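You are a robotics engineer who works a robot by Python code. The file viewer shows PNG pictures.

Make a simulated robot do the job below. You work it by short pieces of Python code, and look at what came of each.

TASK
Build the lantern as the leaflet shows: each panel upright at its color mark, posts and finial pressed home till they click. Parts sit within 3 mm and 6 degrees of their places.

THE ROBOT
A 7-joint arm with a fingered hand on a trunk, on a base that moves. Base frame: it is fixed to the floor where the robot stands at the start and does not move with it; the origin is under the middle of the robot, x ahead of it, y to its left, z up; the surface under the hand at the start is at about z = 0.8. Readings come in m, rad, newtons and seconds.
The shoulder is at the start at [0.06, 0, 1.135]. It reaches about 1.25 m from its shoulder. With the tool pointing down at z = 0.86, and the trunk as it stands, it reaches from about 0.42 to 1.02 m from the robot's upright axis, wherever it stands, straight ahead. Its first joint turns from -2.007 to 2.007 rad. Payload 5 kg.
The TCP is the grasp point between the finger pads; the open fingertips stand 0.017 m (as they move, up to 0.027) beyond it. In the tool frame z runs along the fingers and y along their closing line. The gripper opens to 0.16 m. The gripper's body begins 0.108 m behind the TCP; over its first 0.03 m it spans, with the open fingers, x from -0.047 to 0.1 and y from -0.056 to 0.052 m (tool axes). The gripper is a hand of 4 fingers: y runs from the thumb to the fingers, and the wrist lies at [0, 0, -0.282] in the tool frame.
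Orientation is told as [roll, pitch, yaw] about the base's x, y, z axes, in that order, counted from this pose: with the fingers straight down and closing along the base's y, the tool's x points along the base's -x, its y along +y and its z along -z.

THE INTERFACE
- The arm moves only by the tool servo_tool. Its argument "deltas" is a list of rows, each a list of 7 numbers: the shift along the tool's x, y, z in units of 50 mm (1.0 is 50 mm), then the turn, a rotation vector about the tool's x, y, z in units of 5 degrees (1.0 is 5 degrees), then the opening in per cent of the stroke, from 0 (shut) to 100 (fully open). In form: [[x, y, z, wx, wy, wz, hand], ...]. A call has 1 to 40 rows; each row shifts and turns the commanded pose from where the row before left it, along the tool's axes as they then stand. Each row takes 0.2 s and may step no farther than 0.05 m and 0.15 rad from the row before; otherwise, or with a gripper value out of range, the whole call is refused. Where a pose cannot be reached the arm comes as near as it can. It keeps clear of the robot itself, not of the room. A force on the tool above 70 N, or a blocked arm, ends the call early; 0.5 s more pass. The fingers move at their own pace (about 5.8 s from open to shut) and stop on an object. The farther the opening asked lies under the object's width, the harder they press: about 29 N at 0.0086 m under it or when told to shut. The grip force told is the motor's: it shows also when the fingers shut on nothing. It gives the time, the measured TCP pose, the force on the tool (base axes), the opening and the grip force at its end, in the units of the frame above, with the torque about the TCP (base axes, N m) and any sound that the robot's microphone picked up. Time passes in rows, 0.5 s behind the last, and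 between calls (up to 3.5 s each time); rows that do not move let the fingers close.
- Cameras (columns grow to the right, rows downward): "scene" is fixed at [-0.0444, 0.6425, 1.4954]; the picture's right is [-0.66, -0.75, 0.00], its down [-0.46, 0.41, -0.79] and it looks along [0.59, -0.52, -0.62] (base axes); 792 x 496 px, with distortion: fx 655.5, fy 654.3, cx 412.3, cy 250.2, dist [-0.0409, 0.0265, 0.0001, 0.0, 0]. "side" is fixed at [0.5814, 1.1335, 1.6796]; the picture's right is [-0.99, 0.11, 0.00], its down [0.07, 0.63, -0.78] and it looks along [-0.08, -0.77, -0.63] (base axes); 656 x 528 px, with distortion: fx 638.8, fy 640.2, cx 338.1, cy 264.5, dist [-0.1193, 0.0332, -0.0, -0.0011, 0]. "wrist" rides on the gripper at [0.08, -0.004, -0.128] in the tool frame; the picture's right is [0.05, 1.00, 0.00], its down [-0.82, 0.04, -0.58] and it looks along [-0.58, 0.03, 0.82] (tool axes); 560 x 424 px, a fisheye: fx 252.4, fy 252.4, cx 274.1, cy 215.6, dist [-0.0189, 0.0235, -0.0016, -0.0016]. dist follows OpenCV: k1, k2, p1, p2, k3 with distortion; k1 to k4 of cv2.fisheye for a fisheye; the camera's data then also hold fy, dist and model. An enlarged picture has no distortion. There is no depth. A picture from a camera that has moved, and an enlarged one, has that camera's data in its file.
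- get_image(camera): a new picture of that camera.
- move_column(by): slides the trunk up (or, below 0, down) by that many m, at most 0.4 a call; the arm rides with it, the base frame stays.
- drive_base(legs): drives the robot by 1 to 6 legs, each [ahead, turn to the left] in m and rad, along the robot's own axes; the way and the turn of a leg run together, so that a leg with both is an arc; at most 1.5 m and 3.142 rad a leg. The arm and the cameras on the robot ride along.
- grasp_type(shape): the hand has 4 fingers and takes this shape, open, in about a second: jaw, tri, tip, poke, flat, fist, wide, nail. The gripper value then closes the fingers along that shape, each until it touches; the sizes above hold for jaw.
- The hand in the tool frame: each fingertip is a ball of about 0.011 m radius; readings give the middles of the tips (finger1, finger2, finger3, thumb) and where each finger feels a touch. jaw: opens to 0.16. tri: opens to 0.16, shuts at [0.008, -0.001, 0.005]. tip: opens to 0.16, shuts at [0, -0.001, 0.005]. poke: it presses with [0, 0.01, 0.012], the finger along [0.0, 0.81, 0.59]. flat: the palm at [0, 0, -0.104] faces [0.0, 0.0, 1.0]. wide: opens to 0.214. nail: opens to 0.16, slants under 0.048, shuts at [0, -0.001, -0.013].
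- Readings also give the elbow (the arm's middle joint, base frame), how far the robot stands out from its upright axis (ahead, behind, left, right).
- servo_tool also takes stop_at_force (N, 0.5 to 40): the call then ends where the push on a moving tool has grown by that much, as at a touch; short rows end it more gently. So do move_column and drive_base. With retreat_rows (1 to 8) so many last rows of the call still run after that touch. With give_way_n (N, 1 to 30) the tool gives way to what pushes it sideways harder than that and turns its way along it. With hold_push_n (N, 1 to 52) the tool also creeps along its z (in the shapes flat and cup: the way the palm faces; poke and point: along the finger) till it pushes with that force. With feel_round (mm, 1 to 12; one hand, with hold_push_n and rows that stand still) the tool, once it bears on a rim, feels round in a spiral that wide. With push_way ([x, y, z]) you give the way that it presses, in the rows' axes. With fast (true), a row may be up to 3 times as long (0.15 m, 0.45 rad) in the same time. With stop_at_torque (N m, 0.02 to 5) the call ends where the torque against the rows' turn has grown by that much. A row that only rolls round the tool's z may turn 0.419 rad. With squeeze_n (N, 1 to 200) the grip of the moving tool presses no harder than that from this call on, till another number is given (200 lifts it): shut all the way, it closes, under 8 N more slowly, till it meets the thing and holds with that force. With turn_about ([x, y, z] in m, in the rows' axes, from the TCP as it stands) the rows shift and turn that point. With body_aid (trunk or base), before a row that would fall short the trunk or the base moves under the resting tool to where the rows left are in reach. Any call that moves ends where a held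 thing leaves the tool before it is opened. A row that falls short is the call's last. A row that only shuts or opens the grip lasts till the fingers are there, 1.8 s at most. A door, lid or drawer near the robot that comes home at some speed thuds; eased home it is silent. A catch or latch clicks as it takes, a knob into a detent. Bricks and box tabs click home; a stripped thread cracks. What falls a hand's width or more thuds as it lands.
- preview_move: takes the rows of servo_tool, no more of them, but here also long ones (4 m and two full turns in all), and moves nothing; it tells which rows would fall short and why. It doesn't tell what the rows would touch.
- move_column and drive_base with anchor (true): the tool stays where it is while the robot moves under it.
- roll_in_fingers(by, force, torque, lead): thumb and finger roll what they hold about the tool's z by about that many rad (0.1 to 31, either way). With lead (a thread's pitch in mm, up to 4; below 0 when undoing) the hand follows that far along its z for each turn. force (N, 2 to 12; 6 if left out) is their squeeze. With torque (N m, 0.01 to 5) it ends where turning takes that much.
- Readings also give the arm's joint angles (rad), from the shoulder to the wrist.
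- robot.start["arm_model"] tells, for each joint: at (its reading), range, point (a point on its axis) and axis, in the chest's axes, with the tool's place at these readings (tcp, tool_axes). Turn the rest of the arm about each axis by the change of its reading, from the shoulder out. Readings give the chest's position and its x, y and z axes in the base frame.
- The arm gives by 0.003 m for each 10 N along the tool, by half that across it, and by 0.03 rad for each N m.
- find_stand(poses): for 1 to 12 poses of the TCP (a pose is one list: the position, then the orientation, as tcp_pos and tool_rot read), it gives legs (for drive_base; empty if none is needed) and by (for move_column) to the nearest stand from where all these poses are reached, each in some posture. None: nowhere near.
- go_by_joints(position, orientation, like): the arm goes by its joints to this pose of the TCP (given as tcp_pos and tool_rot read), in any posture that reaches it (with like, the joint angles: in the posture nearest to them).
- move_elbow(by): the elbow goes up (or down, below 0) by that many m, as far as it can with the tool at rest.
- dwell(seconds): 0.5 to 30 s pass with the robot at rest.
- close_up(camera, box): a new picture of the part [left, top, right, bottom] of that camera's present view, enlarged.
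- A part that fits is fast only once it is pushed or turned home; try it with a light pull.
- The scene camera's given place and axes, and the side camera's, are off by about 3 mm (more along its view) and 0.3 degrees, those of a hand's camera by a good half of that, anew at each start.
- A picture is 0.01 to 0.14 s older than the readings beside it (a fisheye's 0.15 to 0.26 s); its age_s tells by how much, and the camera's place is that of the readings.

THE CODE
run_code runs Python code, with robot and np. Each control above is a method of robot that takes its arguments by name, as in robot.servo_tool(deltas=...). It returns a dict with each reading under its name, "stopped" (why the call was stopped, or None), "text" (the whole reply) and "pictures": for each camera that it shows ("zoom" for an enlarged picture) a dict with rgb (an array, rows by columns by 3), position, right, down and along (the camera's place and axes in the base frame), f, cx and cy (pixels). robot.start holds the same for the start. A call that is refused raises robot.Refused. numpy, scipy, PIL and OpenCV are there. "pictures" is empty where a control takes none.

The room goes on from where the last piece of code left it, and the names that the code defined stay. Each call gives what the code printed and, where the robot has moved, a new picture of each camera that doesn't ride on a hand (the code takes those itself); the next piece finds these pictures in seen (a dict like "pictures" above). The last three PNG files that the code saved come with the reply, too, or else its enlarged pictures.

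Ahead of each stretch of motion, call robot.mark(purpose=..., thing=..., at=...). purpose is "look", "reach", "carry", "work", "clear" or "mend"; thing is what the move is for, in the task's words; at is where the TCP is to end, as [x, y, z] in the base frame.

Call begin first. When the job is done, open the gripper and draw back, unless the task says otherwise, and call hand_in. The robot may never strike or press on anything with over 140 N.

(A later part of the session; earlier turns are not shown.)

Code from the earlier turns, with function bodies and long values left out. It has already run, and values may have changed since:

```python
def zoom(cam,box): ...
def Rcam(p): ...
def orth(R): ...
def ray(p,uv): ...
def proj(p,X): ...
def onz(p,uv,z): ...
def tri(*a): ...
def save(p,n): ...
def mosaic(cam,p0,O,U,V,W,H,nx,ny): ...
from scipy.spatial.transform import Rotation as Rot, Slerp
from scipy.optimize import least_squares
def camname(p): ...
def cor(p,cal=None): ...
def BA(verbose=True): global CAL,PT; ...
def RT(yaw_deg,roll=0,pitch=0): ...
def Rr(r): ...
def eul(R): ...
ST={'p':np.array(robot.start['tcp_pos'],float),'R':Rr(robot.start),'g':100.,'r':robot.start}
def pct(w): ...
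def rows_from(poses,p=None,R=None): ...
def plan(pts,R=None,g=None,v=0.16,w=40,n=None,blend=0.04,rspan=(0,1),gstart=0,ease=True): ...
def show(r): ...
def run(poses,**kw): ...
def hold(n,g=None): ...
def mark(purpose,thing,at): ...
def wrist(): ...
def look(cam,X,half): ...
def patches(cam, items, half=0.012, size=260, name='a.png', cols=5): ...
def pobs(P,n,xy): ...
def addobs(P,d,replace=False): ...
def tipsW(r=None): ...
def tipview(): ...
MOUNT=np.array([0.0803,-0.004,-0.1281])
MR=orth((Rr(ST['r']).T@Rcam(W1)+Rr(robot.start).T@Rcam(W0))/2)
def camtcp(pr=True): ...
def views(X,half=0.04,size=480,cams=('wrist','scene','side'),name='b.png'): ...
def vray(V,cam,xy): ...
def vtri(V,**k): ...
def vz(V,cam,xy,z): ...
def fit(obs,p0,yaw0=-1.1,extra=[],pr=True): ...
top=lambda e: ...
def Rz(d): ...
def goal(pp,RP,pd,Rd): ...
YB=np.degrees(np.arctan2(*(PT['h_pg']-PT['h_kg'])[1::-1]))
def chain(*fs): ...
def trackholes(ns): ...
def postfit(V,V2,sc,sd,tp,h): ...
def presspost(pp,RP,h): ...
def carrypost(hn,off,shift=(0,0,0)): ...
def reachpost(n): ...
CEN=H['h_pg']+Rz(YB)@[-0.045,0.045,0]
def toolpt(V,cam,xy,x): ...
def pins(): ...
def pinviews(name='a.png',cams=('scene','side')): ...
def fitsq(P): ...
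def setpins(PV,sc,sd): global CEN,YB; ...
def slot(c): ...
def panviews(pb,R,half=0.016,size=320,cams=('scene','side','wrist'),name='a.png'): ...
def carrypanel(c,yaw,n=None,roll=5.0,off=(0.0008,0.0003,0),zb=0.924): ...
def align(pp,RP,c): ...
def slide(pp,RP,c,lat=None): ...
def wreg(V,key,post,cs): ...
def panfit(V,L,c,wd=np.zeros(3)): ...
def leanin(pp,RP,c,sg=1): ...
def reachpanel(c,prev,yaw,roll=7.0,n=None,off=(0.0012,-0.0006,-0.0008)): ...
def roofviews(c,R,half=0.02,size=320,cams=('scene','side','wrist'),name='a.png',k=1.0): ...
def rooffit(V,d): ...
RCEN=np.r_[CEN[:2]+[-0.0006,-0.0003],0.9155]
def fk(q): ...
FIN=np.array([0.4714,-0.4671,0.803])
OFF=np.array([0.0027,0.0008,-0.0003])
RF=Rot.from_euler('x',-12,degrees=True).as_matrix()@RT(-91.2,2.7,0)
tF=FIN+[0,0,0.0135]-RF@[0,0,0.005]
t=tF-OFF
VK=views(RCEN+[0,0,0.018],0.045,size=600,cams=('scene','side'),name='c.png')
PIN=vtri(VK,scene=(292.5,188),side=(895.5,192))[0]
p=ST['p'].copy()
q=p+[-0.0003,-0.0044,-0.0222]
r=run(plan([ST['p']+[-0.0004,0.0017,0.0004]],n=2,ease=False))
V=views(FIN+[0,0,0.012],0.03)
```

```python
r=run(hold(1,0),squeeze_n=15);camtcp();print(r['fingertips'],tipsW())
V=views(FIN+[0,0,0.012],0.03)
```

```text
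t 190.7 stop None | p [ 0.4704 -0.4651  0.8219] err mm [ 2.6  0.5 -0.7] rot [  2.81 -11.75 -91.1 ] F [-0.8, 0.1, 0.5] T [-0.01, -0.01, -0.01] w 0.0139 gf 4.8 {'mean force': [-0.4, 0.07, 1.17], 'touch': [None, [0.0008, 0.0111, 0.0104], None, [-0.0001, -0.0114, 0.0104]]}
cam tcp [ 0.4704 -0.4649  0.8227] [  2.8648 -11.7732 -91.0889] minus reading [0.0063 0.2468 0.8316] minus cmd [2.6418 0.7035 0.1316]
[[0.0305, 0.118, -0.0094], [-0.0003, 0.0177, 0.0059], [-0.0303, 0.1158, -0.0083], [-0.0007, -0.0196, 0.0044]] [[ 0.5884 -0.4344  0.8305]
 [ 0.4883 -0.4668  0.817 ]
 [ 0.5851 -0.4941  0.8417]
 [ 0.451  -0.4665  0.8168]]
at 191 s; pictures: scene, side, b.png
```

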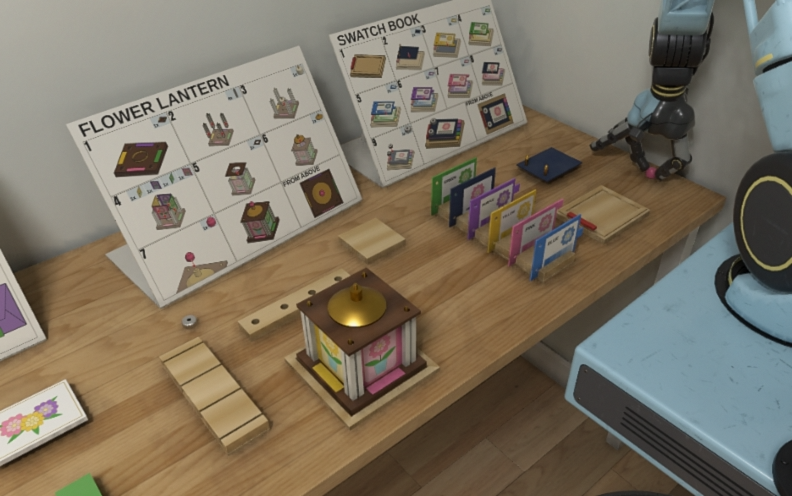

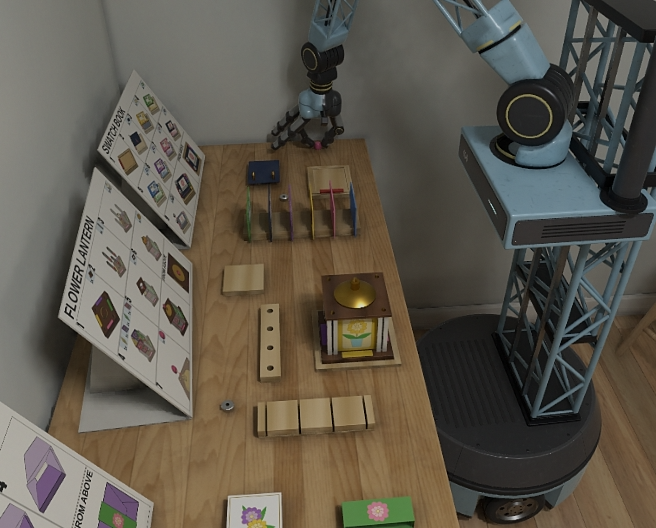

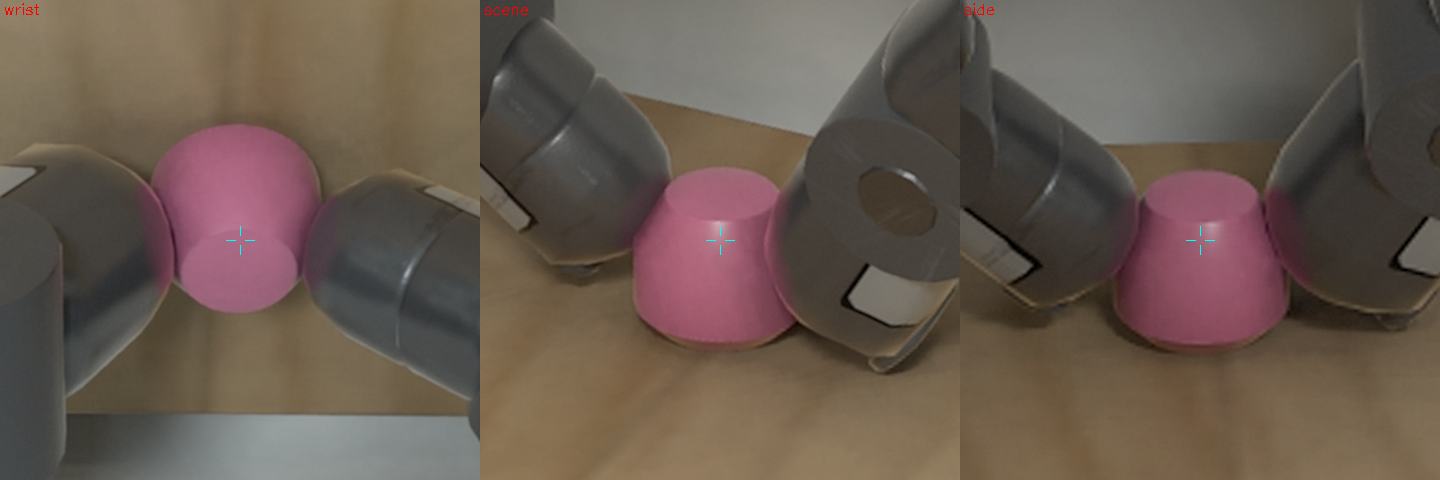

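```python
mark('carry','finial',PIN+[0,0,0.012])
def inhand(name='a.png'):
    w=wrist();R=orth(Rcam(w))@MR.T;p=w['position']-R@MOUNT
    P=patches('wrist',{'w':p+R@[0,0,0.008]},half=0.025,size=500,name=None);return P['w']['im']
I0=inhand()
r=run(plan([ST['p']+[0,0.001,0.008]],n=3,ease=False));print(r['fingertips'])
I1=inhand();save(np.hstack([I0,I1]),'a.png')
V=views(FIN+[0,0.001,0.02],0.03)
```

```text
t 191.6 stop None | p [ 0.4701 -0.4645  0.8286] err mm [ 2.3  0.1 -2. ] rot [  2.81 -11.75 -91.1 ] F [0.4, -0.8, 0.6] T [-0.04, 0.03, 0.01] w 0.0139 gf 5.0 {'touch': [None, [0.001, 0.0108, 0.0112], None, [-0.0012, -0.0111, 0.0104]]}
[[0.0302, 0.1189, -0.0089], [-0.0003, 0.0177, 0.0059], [-0.0303, 0.1141, -0.0059], [0.0007, -0.02, 0.0038]]
at 192 s; pictures: scene, side, a.png, b.png
```

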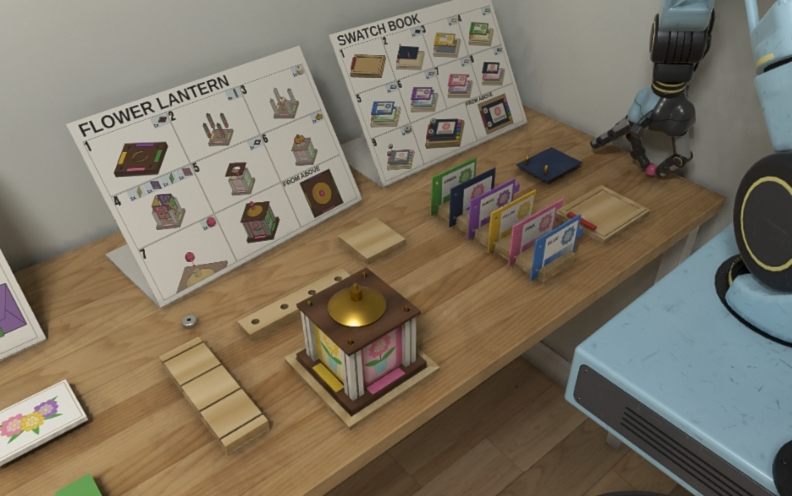

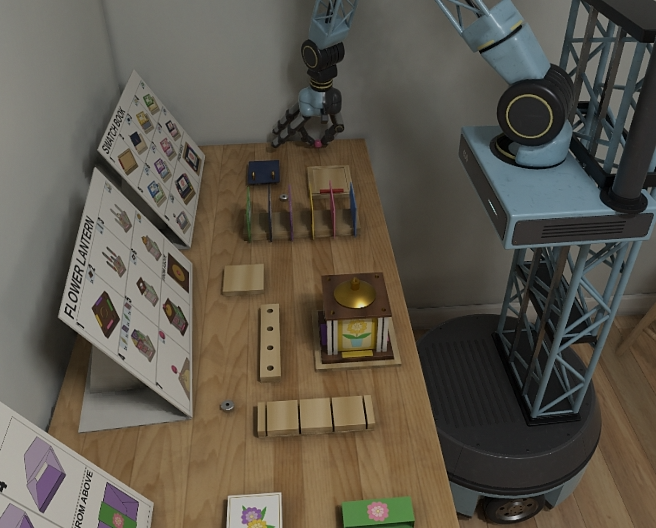

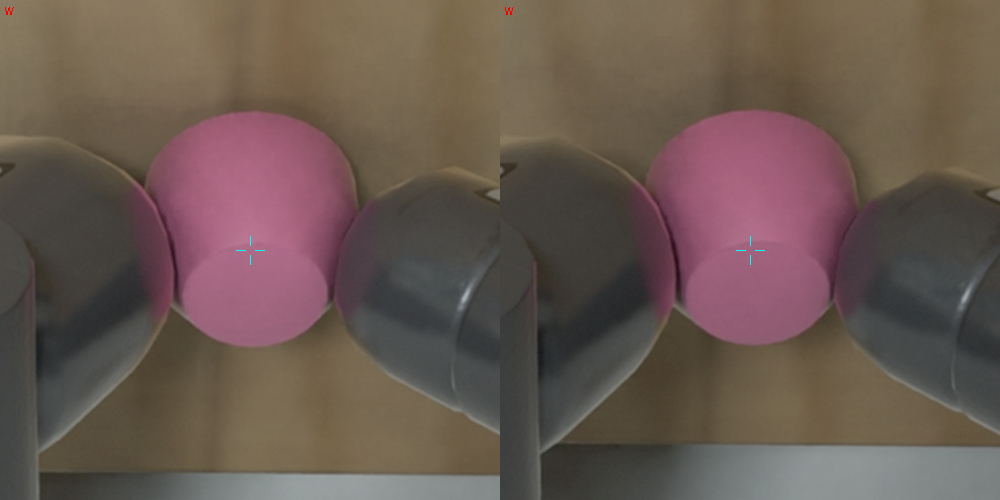

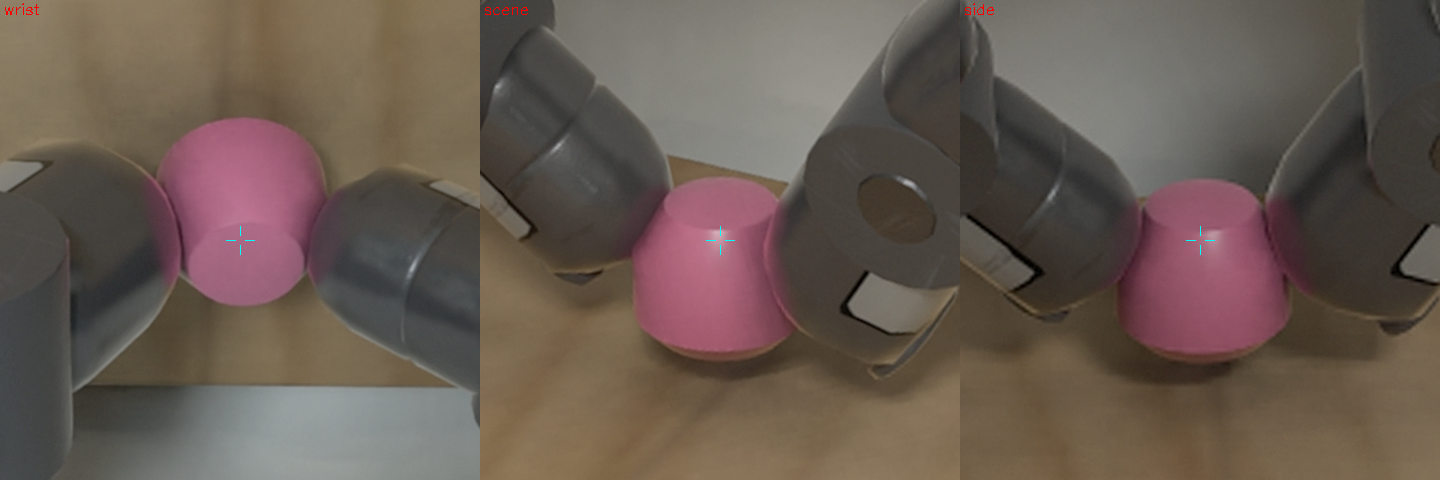

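```python
r=run(plan([ST['p']+[0,0.003,0.010]],n=6,ease=False));print(r['fingertips'])
I2=inhand();save(np.hstack([I0,I1,I2]),'a.png')
def pinkbox(I):
    m=(I[...,0].astype(int)-I[...,1]>45);ys=np.where(m[:,225:240].mean(1)>.5)[0];return ys.min(),ys.max()
print([pinkbox(I) for I in (I0,I1,I2)])
```

```text
t 193.3 stop None | p [ 0.4705 -0.4613  0.8391] err mm [ 2.7  0.3 -1.5] rot [  2.81 -11.75 -91.1 ] F [-0.3, -0.2, 0.7] T [-0.03, 0.03, 0.02] w 0.0139 gf 5.1 {'touch': [None, [0.0011, 0.0105, 0.0105], None, [-0.001, -0.0109, 0.0103]]}
[[0.0298, 0.1194, -0.0097], [-0.0003, 0.0177, 0.0059], [-0.0303, 0.1141, -0.0059], [0.0007, -0.02, 0.0038]]
[(np.int64(113), np.int64(342)), (np.int64(112), np.int64(338)), (np.int64(112), np.int64(338))]
at 193 s; pictures: scene, side, a.png
```

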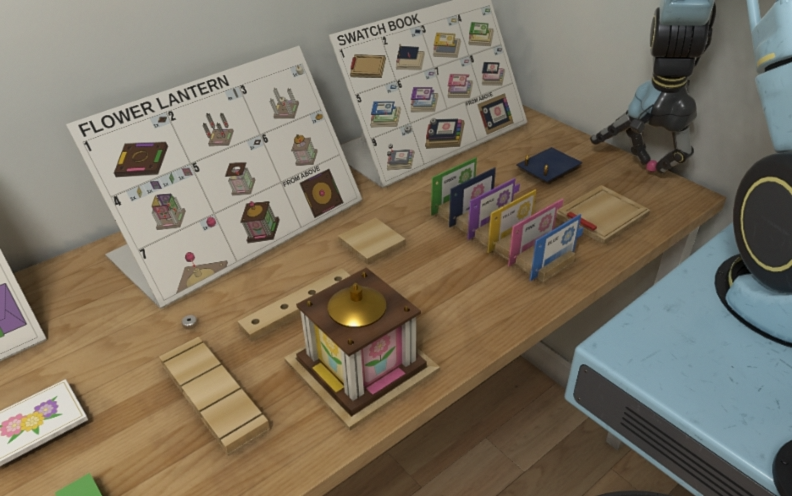

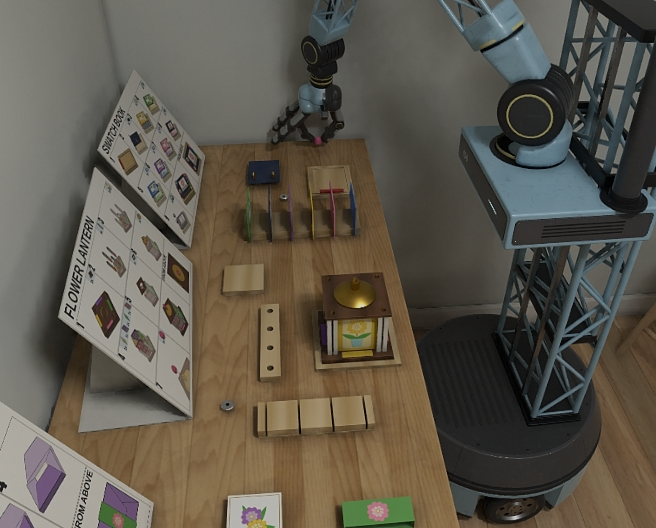

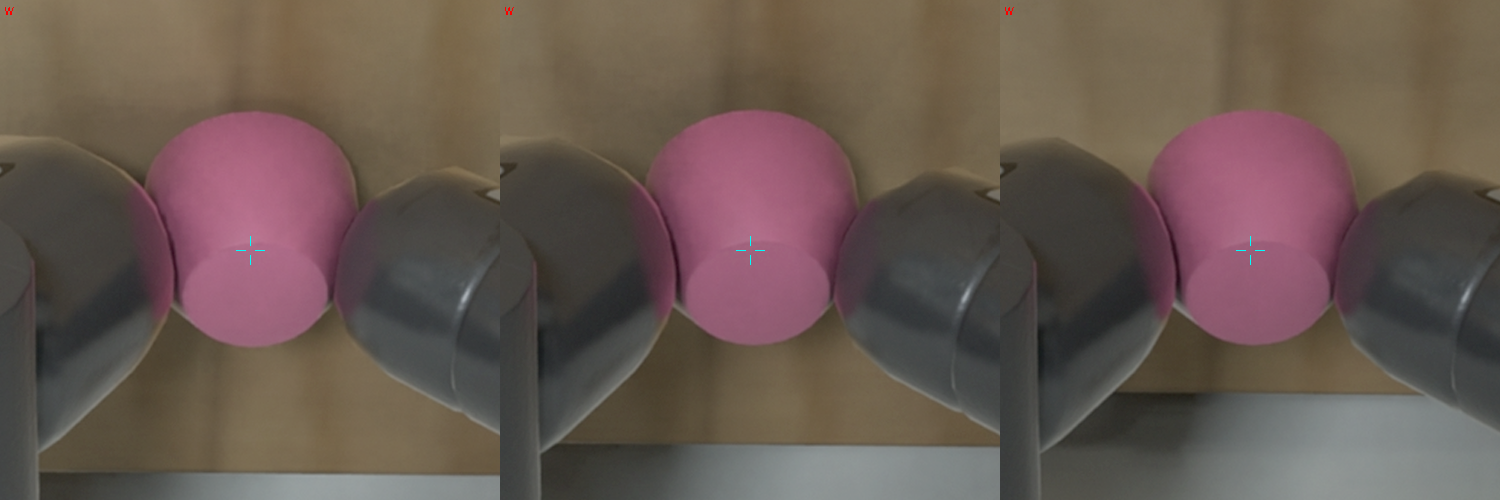

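```python
q=np.r_[PIN[:2]+[-0.0032,0.0003],0.9838];p=ST['p']
r=run(plan([[p[0],p[1]+0.04,0.96],[0.51,-0.08,1.0],[q[0],q[1]-0.02,1.02],q],v=0.15,blend=0.05));camtcp();print(r['fingertips'],r['joint angles'])
I3=inhand();print(pinkbox(I3))
V=views(PIN+[0,0,0.011],0.025,size=600)
```

```text
t 199.8 stop None | p [0.4612 0.2826 0.9841] err mm [ 2.  -0.8  0.3] rot [  2.81 -11.86 -91.1 ] F [-0.1, 0.7, -0.3] T [0.01, -0.01, 0.0] w 0.014 gf 5.3 {'touch': [None, [0.001, 0.0112, 0.0106], None, [-0.001, -0.0112, 0.01]]}
cam tcp [0.463  0.2835 0.986 ] [  2.9063 -11.7587 -91.1367] minus reading [1.8118 0.8669 1.9125] minus cmd [3.8053 0.0553 2.2125]
[[0.0298, 0.1194, -0.0097], [-0.0003, 0.0177, 0.0059], [-0.0303, 0.1141, -0.0059], [0.0007, -0.02, 0.0038]] [-0.967, 0.332, -0.284, 2.154, -0.14, 0.771, 0.817]
(np.int64(110), np.int64(340))
at 200 s; pictures: scene, side, b.png
```

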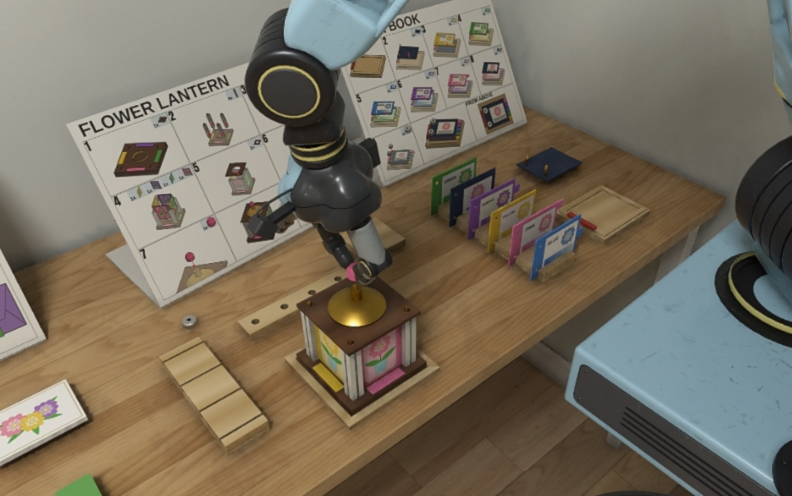

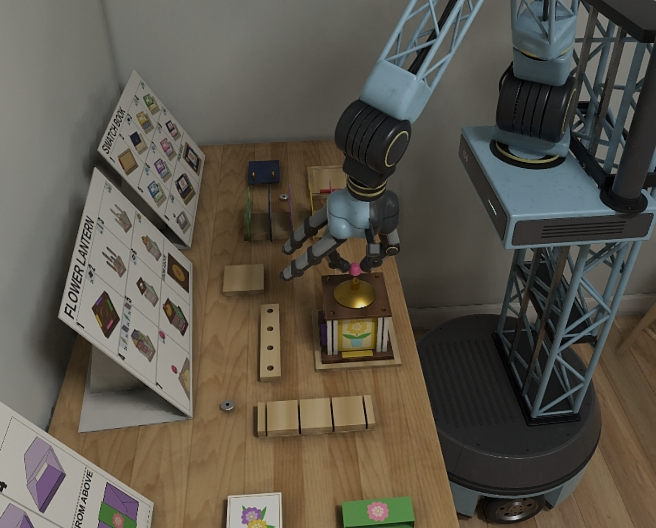

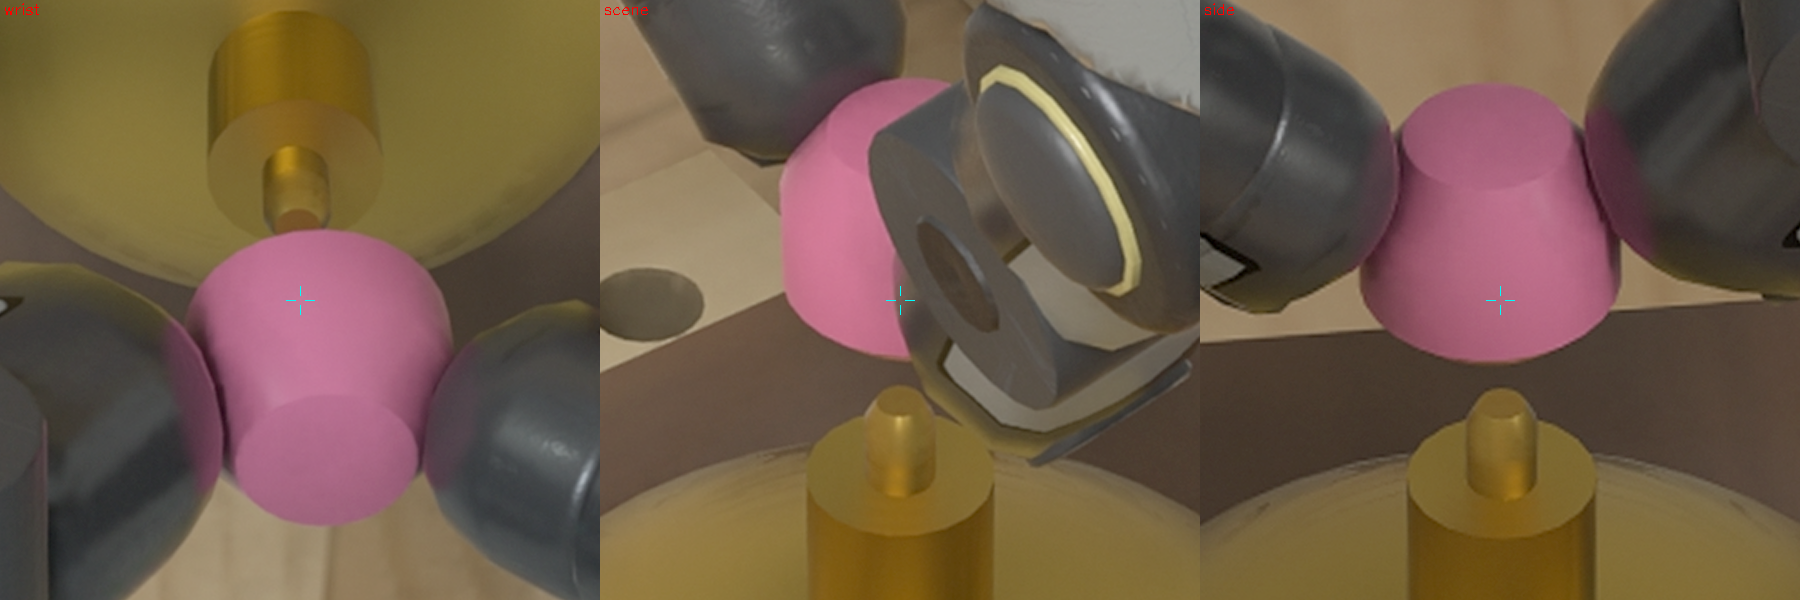

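```python
def finfit(V,pts,wd,z0):
    rs=[(vray(V,c,xy),c,k) for c,k,L in pts for xy in L]
    th=np.linspace(0,2*np.pi,1440);C=np.c_[np.cos(th),np.sin(th),0*th]
    def res(x):
        R=Rot.from_rotvec([x[3],x[4],0]).as_matrix();out=[]
        for (o,d),c,k in rs:
            o=o+(wd if c=='wrist' else 0);rad,dep={'t':(x[6],0),'l':(0.011,x[5])}[k]
            cen=x[:3]-R[:,2]*dep;X=o+d*((cen-o)@R[:,2])/(d@R[:,2]);sgn=np.sign(np.linalg.norm(X-cen)-rad)
            out.append(sgn*np.linalg.norm(np.cross(cen+rad*C@R.T-o,d),axis=1).min()*1000)
        return np.r_[out,(x[5]-0.0155)*200]
    s=least_squares(res,np.r_[PIN[:2],z0,0,0,0.0155,0.007],x_scale=1e-3,diff_step=None)
    R=Rot.from_rotvec([s.x[3],s.x[4],0]).as_matrix();b=s.x[:3]-R[:,2]*0.020
    print('top-pin',(s.x[:3]-PIN)*1000,'bottom-pin',(b-PIN)*1000,'tilt',np.degrees(s.x[3:5]),s.x[5:]*1000,'res',np.round(s.fun,2));return b,R
wd=np.r_[PIN[:2],0.9476]-vz(V,'wrist',(295,171),0.9476);print(wd)
fb,FR=finfit(V,[('side','t',[(1403,137),(1573,137),(1488,84),(1488,190)]),('side','l',[(1361,280),(1620,280),(1490,360),(1400,332)]),('scene','t',[(912,78),(826,135)]),('scene','l',[(784,275),(890,356),(820,328)]),('wrist','t',[(234,461),(417,457),(325,394),(327,525)]),('wrist','l',[(320,230),(188,325),(452,335)])],wd,0.983)
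```

```text
[-0.0002  0.0003  0.    ]
top-pin [ 0.996  -1.8296 27.5954] bottom-pin [ 1.0652 -2.2327  7.5996] tilt [-1.1548 -0.1982] [14.823   7.0012] res [-0.2   0.29 -0.47  0.22 -0.63  0.41  0.4  -0.23 -0.06  0.02 -0.17  0.18
 -0.17 -0.27  0.49 -0.43  0.29 -0.04 -0.44  0.54 -0.14]
at 200 s; pictures: none, as the robot has not moved
```

```python
def finfit(V,pts,wd,z0):
    rs=[(vray(V,c,xy),c,k) for c,k,L in pts for xy in L]
    def res(x):
        R=Rot.from_rotvec([x[3],x[4],0]).as_matrix();out=[]
        for (o,d),c,k in rs:
            o=o+(wd if c=='wrist' else 0);rad,dep={'t':(x[6],0),'l':(0.01095,x[5])}[k]
            cen=x[:3]-R[:,2]*dep;X=o+d*((cen-o)@R[:,2])/(d@R[:,2]);u=(X-cen)/np.linalg.norm(X-cen)
            n=np.cross(d,np.cross(R[:,2],u));n/=np.linalg.norm(n)
            out.append((np.linalg.norm(X-cen)-rad)*abs(u@n)*1000)
        return np.r_[out,(x[5]-0.0155)*100]
    s=least_squares(res,np.r_[PIN[:2],z0,0,0,0.0155,0.007],x_scale=1e-3)
    R=Rot.from_rotvec([s.x[3],s.x[4],0]).as_matrix();b=s.x[:3]-R[:,2]*0.020
    print('top-pin',(s.x[:3]-PIN)*1000,'bottom-pin',(b-PIN)*1000,'tilt',np.degrees(s.x[3:5]),s.x[5:]*1000,'res',np.round(s.fun,2));return b,R
FP=[('side','t',[(1403,137),(1573,137),(1488,84),(1488,190)]),('side','l',[(1361,280),(1620,280),(1490,360),(1400,332)]),('scene','t',[(912,78),(826,135)]),('scene','l',[(784,275),(890,356),(820,328)]),('wrist','t',[(234,461),(417,457),(325,394),(327,525)]),('wrist','l',[(320,230),(188,325),(452,335)])]
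fb,FR=finfit(V,FP,wd,0.983)
finfit(V,FP[:4],wd,0.983);
print(vtri(V,scene=(900,401),side=(1501,403)),vtri(V,scene=(900,474),side=(1501,476)))
```

```text
top-pin [ 0.9948 -1.8203 27.5928] bottom-pin [ 1.0838 -2.1677  7.596 ] tilt [-0.9953 -0.255 ] [14.8519  7.0063] res [-0.2   0.28 -0.45  0.22 -0.6   0.45  0.4  -0.23 -0.05  0.01 -0.17  0.18
 -0.17 -0.28  0.48 -0.43  0.31 -0.04 -0.38  0.57 -0.06]
top-pin [ 0.7948 -1.5647 27.5174] bottom-pin [ 0.4808 -2.1491  7.5284] tilt [-1.6746  0.8998] [14.7053  6.9744] res [ 0.04  0.07 -0.32 -0.04 -0.13 -0.01  0.32 -0.09  0.27 -0.05  0.03  0.01
 -0.3  -0.08]
(array([0.4623, 0.2832, 0.9554]), [4.714400608111619e-05, 4.7144006081111934e-05]) (array([0.4623, 0.2832, 0.9473]), [2.183437611776655e-06, 2.183437611795636e-06])
at 200 s; pictures: none, as the robot has not moved
```

```python
Vprev=V
q=ST['p']+[-0.0009,0.0020,-0.0062]
r=run(plan([q+[0,0,0.003],q],n=3,blend=0.002));camtcp()
V=views(PIN+[0,0,0.005],0.025,size=600)
```

```text
t 200.7 stop None | p [0.4614 0.2861 0.9773] err mm [ 3.1  0.7 -0.3] rot [  2.81 -11.86 -91.1 ] F [-0.1, 0.1, 0.9] T [-0.01, 0.04, 0.02] w 0.014 gf 4.9 {'touch': [None, [0.0016, 0.0105, 0.0106], None, [-0.0011, -0.0112, 0.0098]]}
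cam tcp [0.4614 0.2855 0.9782] [  2.8992 -11.8131 -91.1699] minus reading [ 0.0332 -0.641   0.9107] minus cmd [3.1267 0.0473 0.6107]
at 201 s; pictures: scene, side, b.png
```

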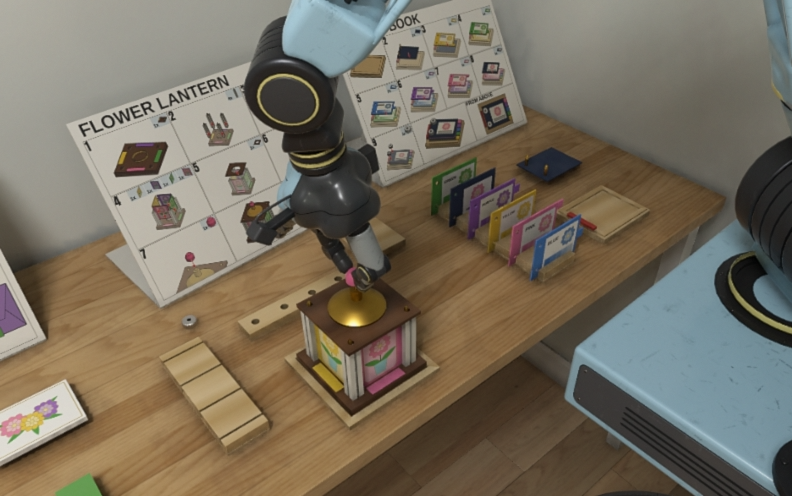

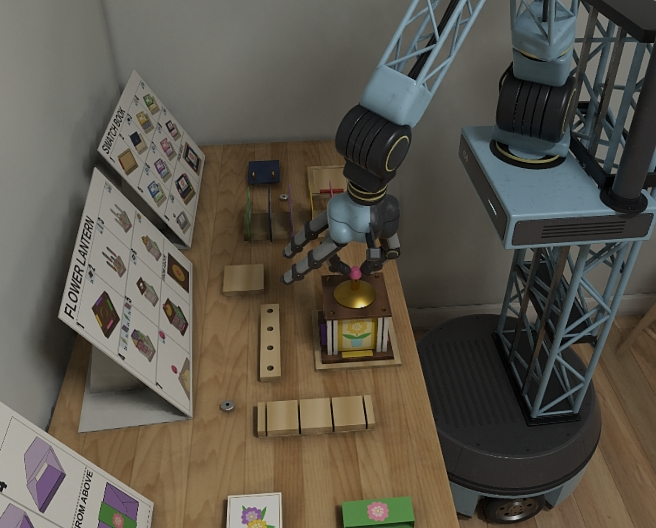

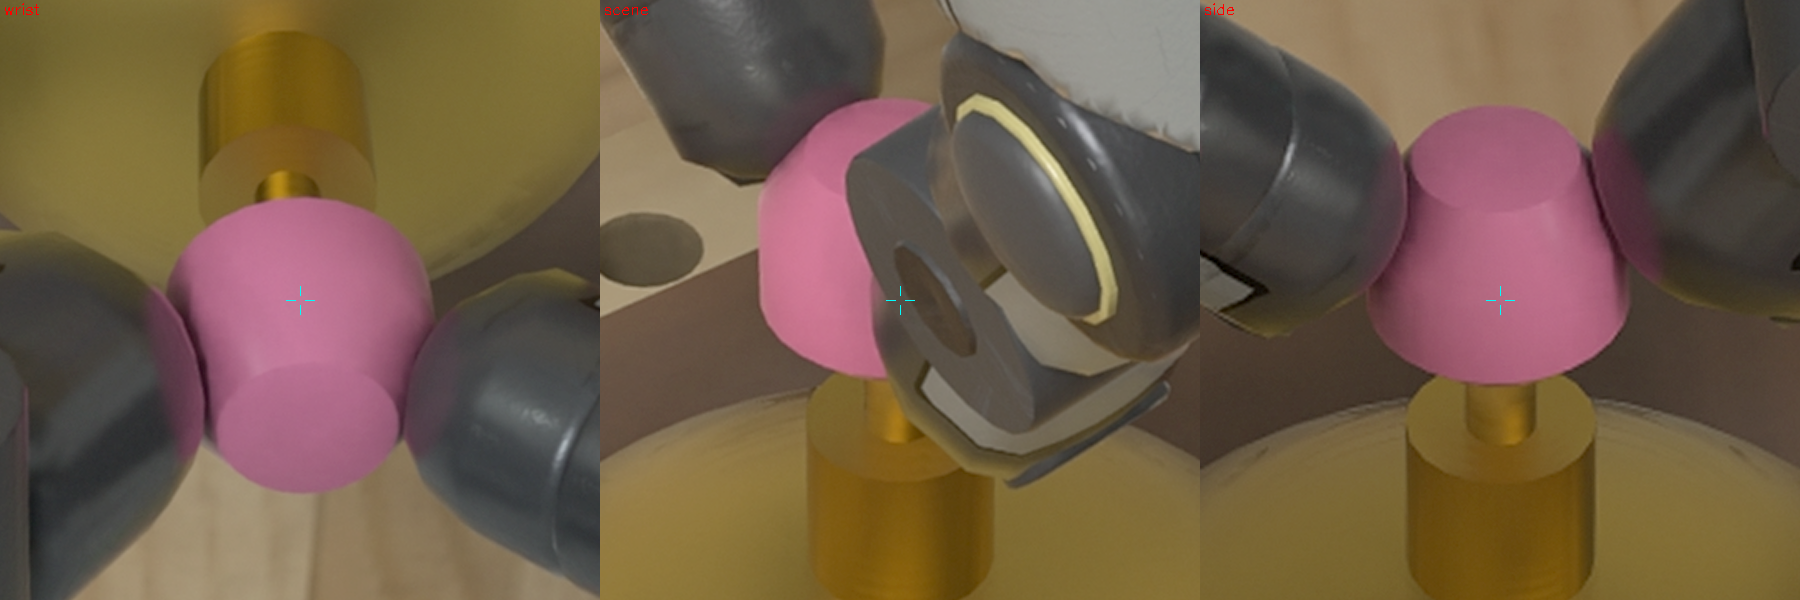

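```python
FP=[('side','t',[(1411,159),(1580,159),(1496,105),(1496,212)]),('side','l',[(1368,302),(1629,302),(1498,382),(1408,354)]),('scene','t',[(888,98),(803,155)]),('scene','l',[(761,295),(868,376),(797,348)])]
fb,FR=finfit(V,FP,wd,0.977)
p=ST['p']+[-0.0002,-0.0006,0];mark('work','finial',p-[0,0,0.010])
r=run([(p-[0,0,z],ST['R'],0) for z in [0.0003,0.0015,0.003,0.0045,0.006,0.0075,0.009,0.0105,0.012]],stop_at_force=7)
if r['stopped']: ST['p']=np.r_[p[:2],r['tcp_pos'][2]-0.0003]
camtcp()
V=views(PIN+[0,0,0.002],0.025,size=600)
```

```text
top-pin [ 0.4659  0.9064 21.1223] bottom-pin [0.091  0.5038 1.1299] tilt [-1.1535  1.0741] [14.7828  6.9452] res [ 0.06 -0.   -0.16 -0.06 -0.02 -0.03  0.18 -0.2   0.08  0.03  0.02  0.13
 -0.18 -0.07]
t 202.8 stop None | p [0.4606 0.2864 0.9671] err mm [2.5 1.6 1.5] rot [  2.81 -11.86 -91.1 ] F [-1.0, -0.9, 1.9] T [-0.02, -0.04, 0.05] w 0.0144 gf 5.0 {'touch': [None, [0.0006, 0.0111, 0.0103], None, [-0.0016, -0.0116, 0.0085]], 'heard': 'snap'}
cam tcp [0.4611 0.2858 0.9672] [  2.8798 -11.866  -91.0935] minus reading [ 0.5278 -0.6299  0.1039] minus cmd [3.0212 0.9584 1.6039]
at 203 s; pictures: scene, side, b.png
```

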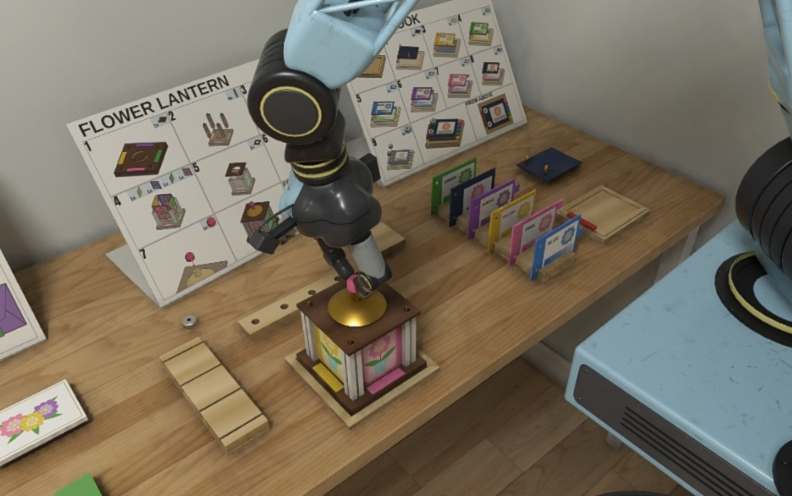

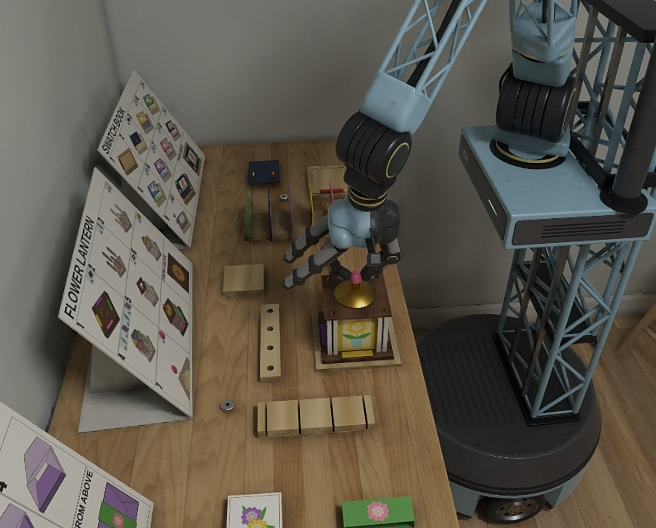

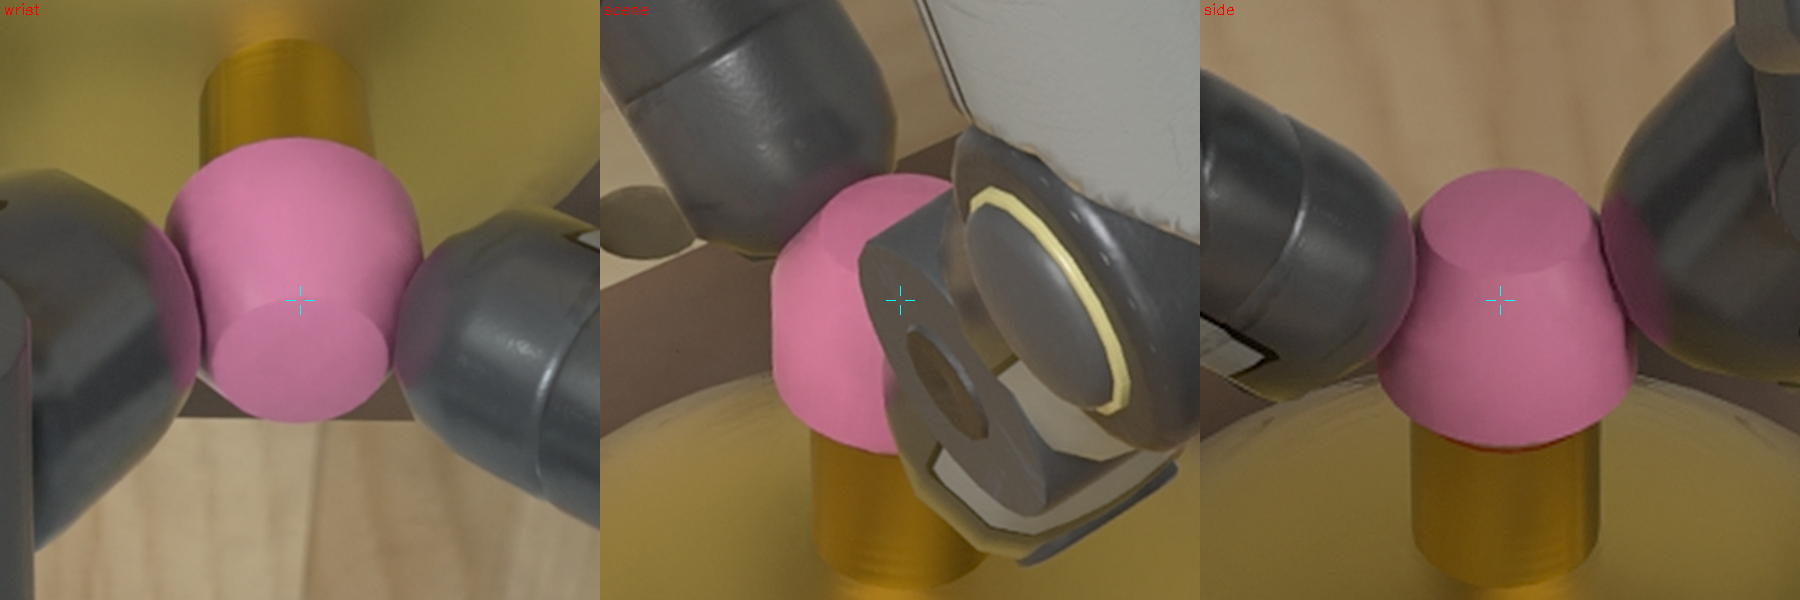

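```python
A0=patches('side',{'a':PIN-[0,0,0.015]},half=0.045,size=600,name=None)['a']['im']
r=run(plan([ST['p']+[0,0,0.004]],n=3,ease=False))
A1=patches('side',{'a':PIN-[0,0,0.015]},half=0.045,size=600,name=None)['a']['im']
save(np.hstack([A0,A1]),'a.png')
```

```text
t 203.7 stop None | p [0.4615 0.285  0.9698] err mm [3.4 0.2 0.2] rot [  2.81 -11.75 -91.1 ] F [0.8, 0.2, -1.2] T [0.01, 0.01, 0.0] w 0.0144 gf 4.7 {'touch': [None, [0.0016, 0.011, 0.0104], None, [-0.0016, -0.0107, 0.0103]]}
at 204 s; pictures: scene, side, a.png
```

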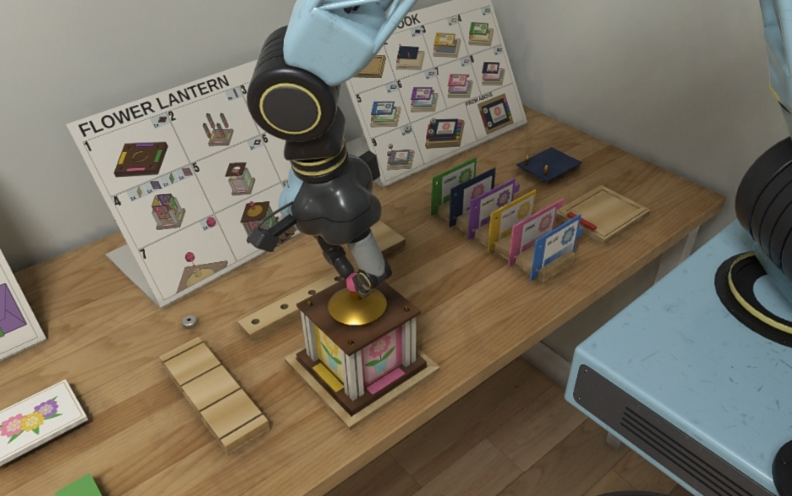

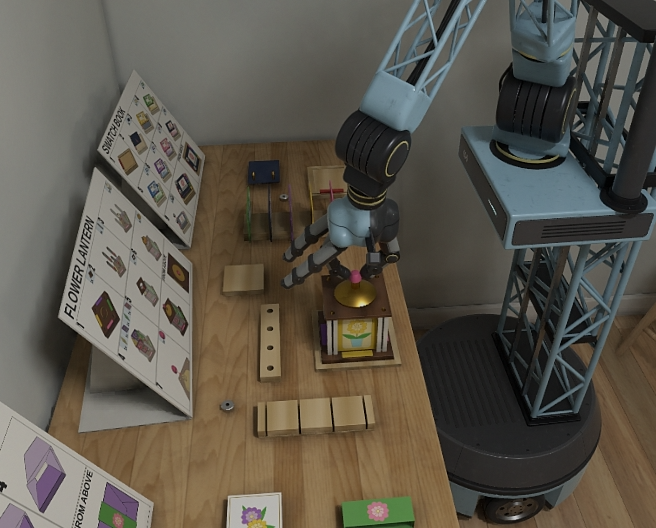

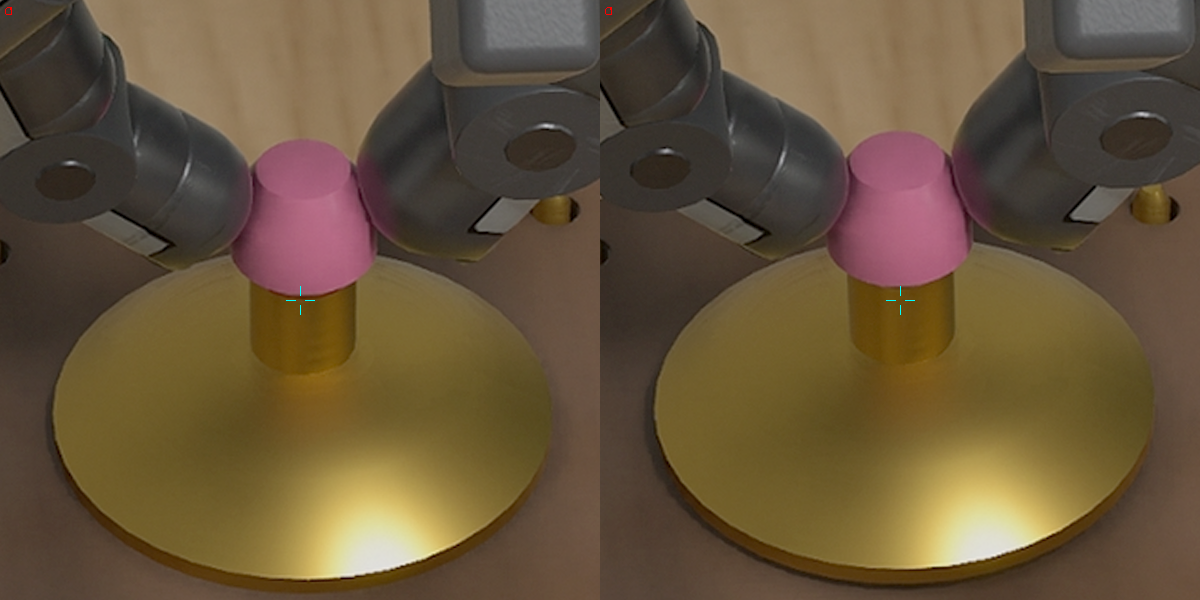

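```python
r=run(plan([ST['p']-[0,0,0.0032]],n=3,ease=False))
end=np.array([0.47,0.20,1.13]);mark('clear','finial',end)
r=run(hold(1,pct(0.036)))
p=ST['p']
r=run(plan([p+[0,0.004,0.07],end],RT(-91,0,0),100,n=20,rspan=(0.3,1.0)),squeeze_n=200)
V=views(CEN+[0,0,0.07],0.11,size=720,cams=('scene','side'),name='a.png')
VK=views(np.r_[CEN[:2],0.94],0.045,size=600,cams=('scene','side'),name='b.png')
VRf=roofviews(np.r_[CEN[:2],0.9155],Rz(YB),cams=('scene','side'),name='c.png')
```

```text
t 204.5 stop None | p [0.4617 0.2847 0.9671] err mm [ 3.6 -0.1  0.7] rot [  2.81 -11.86 -91.1 ] F [-0.6, -0.7, 0.4] T [-0.05, -0.04, -0.02] w 0.0143 gf 4.6 {'touch': [None, [0.0008, 0.0109, 0.0093], None, [-0.0015, -0.0112, 0.0104]]}
t 206.3 stop None | p [0.4619 0.2857 0.9665] err mm [3.8 0.9 0.1] rot [  2.81 -11.75 -91.1 ] F [0.3, 0.2, -0.7] T [-0.02, -0.02, 0.03] w 0.0346 gf 0.0 {'mean force': [-0.19, -0.1, 0.7]}
t 210.8 stop None | p [0.4731 0.2009 1.1307] err mm [3.1 0.9 0.7] rot [  0.11   0.29 -91.1 ] F [-0.5, 0.2, 0.8] T [0.0, -0.02, 0.02] w 0.1597 gf 0.1 {}
at 211 s; pictures: scene, side, a.png, b.png, c.png
```

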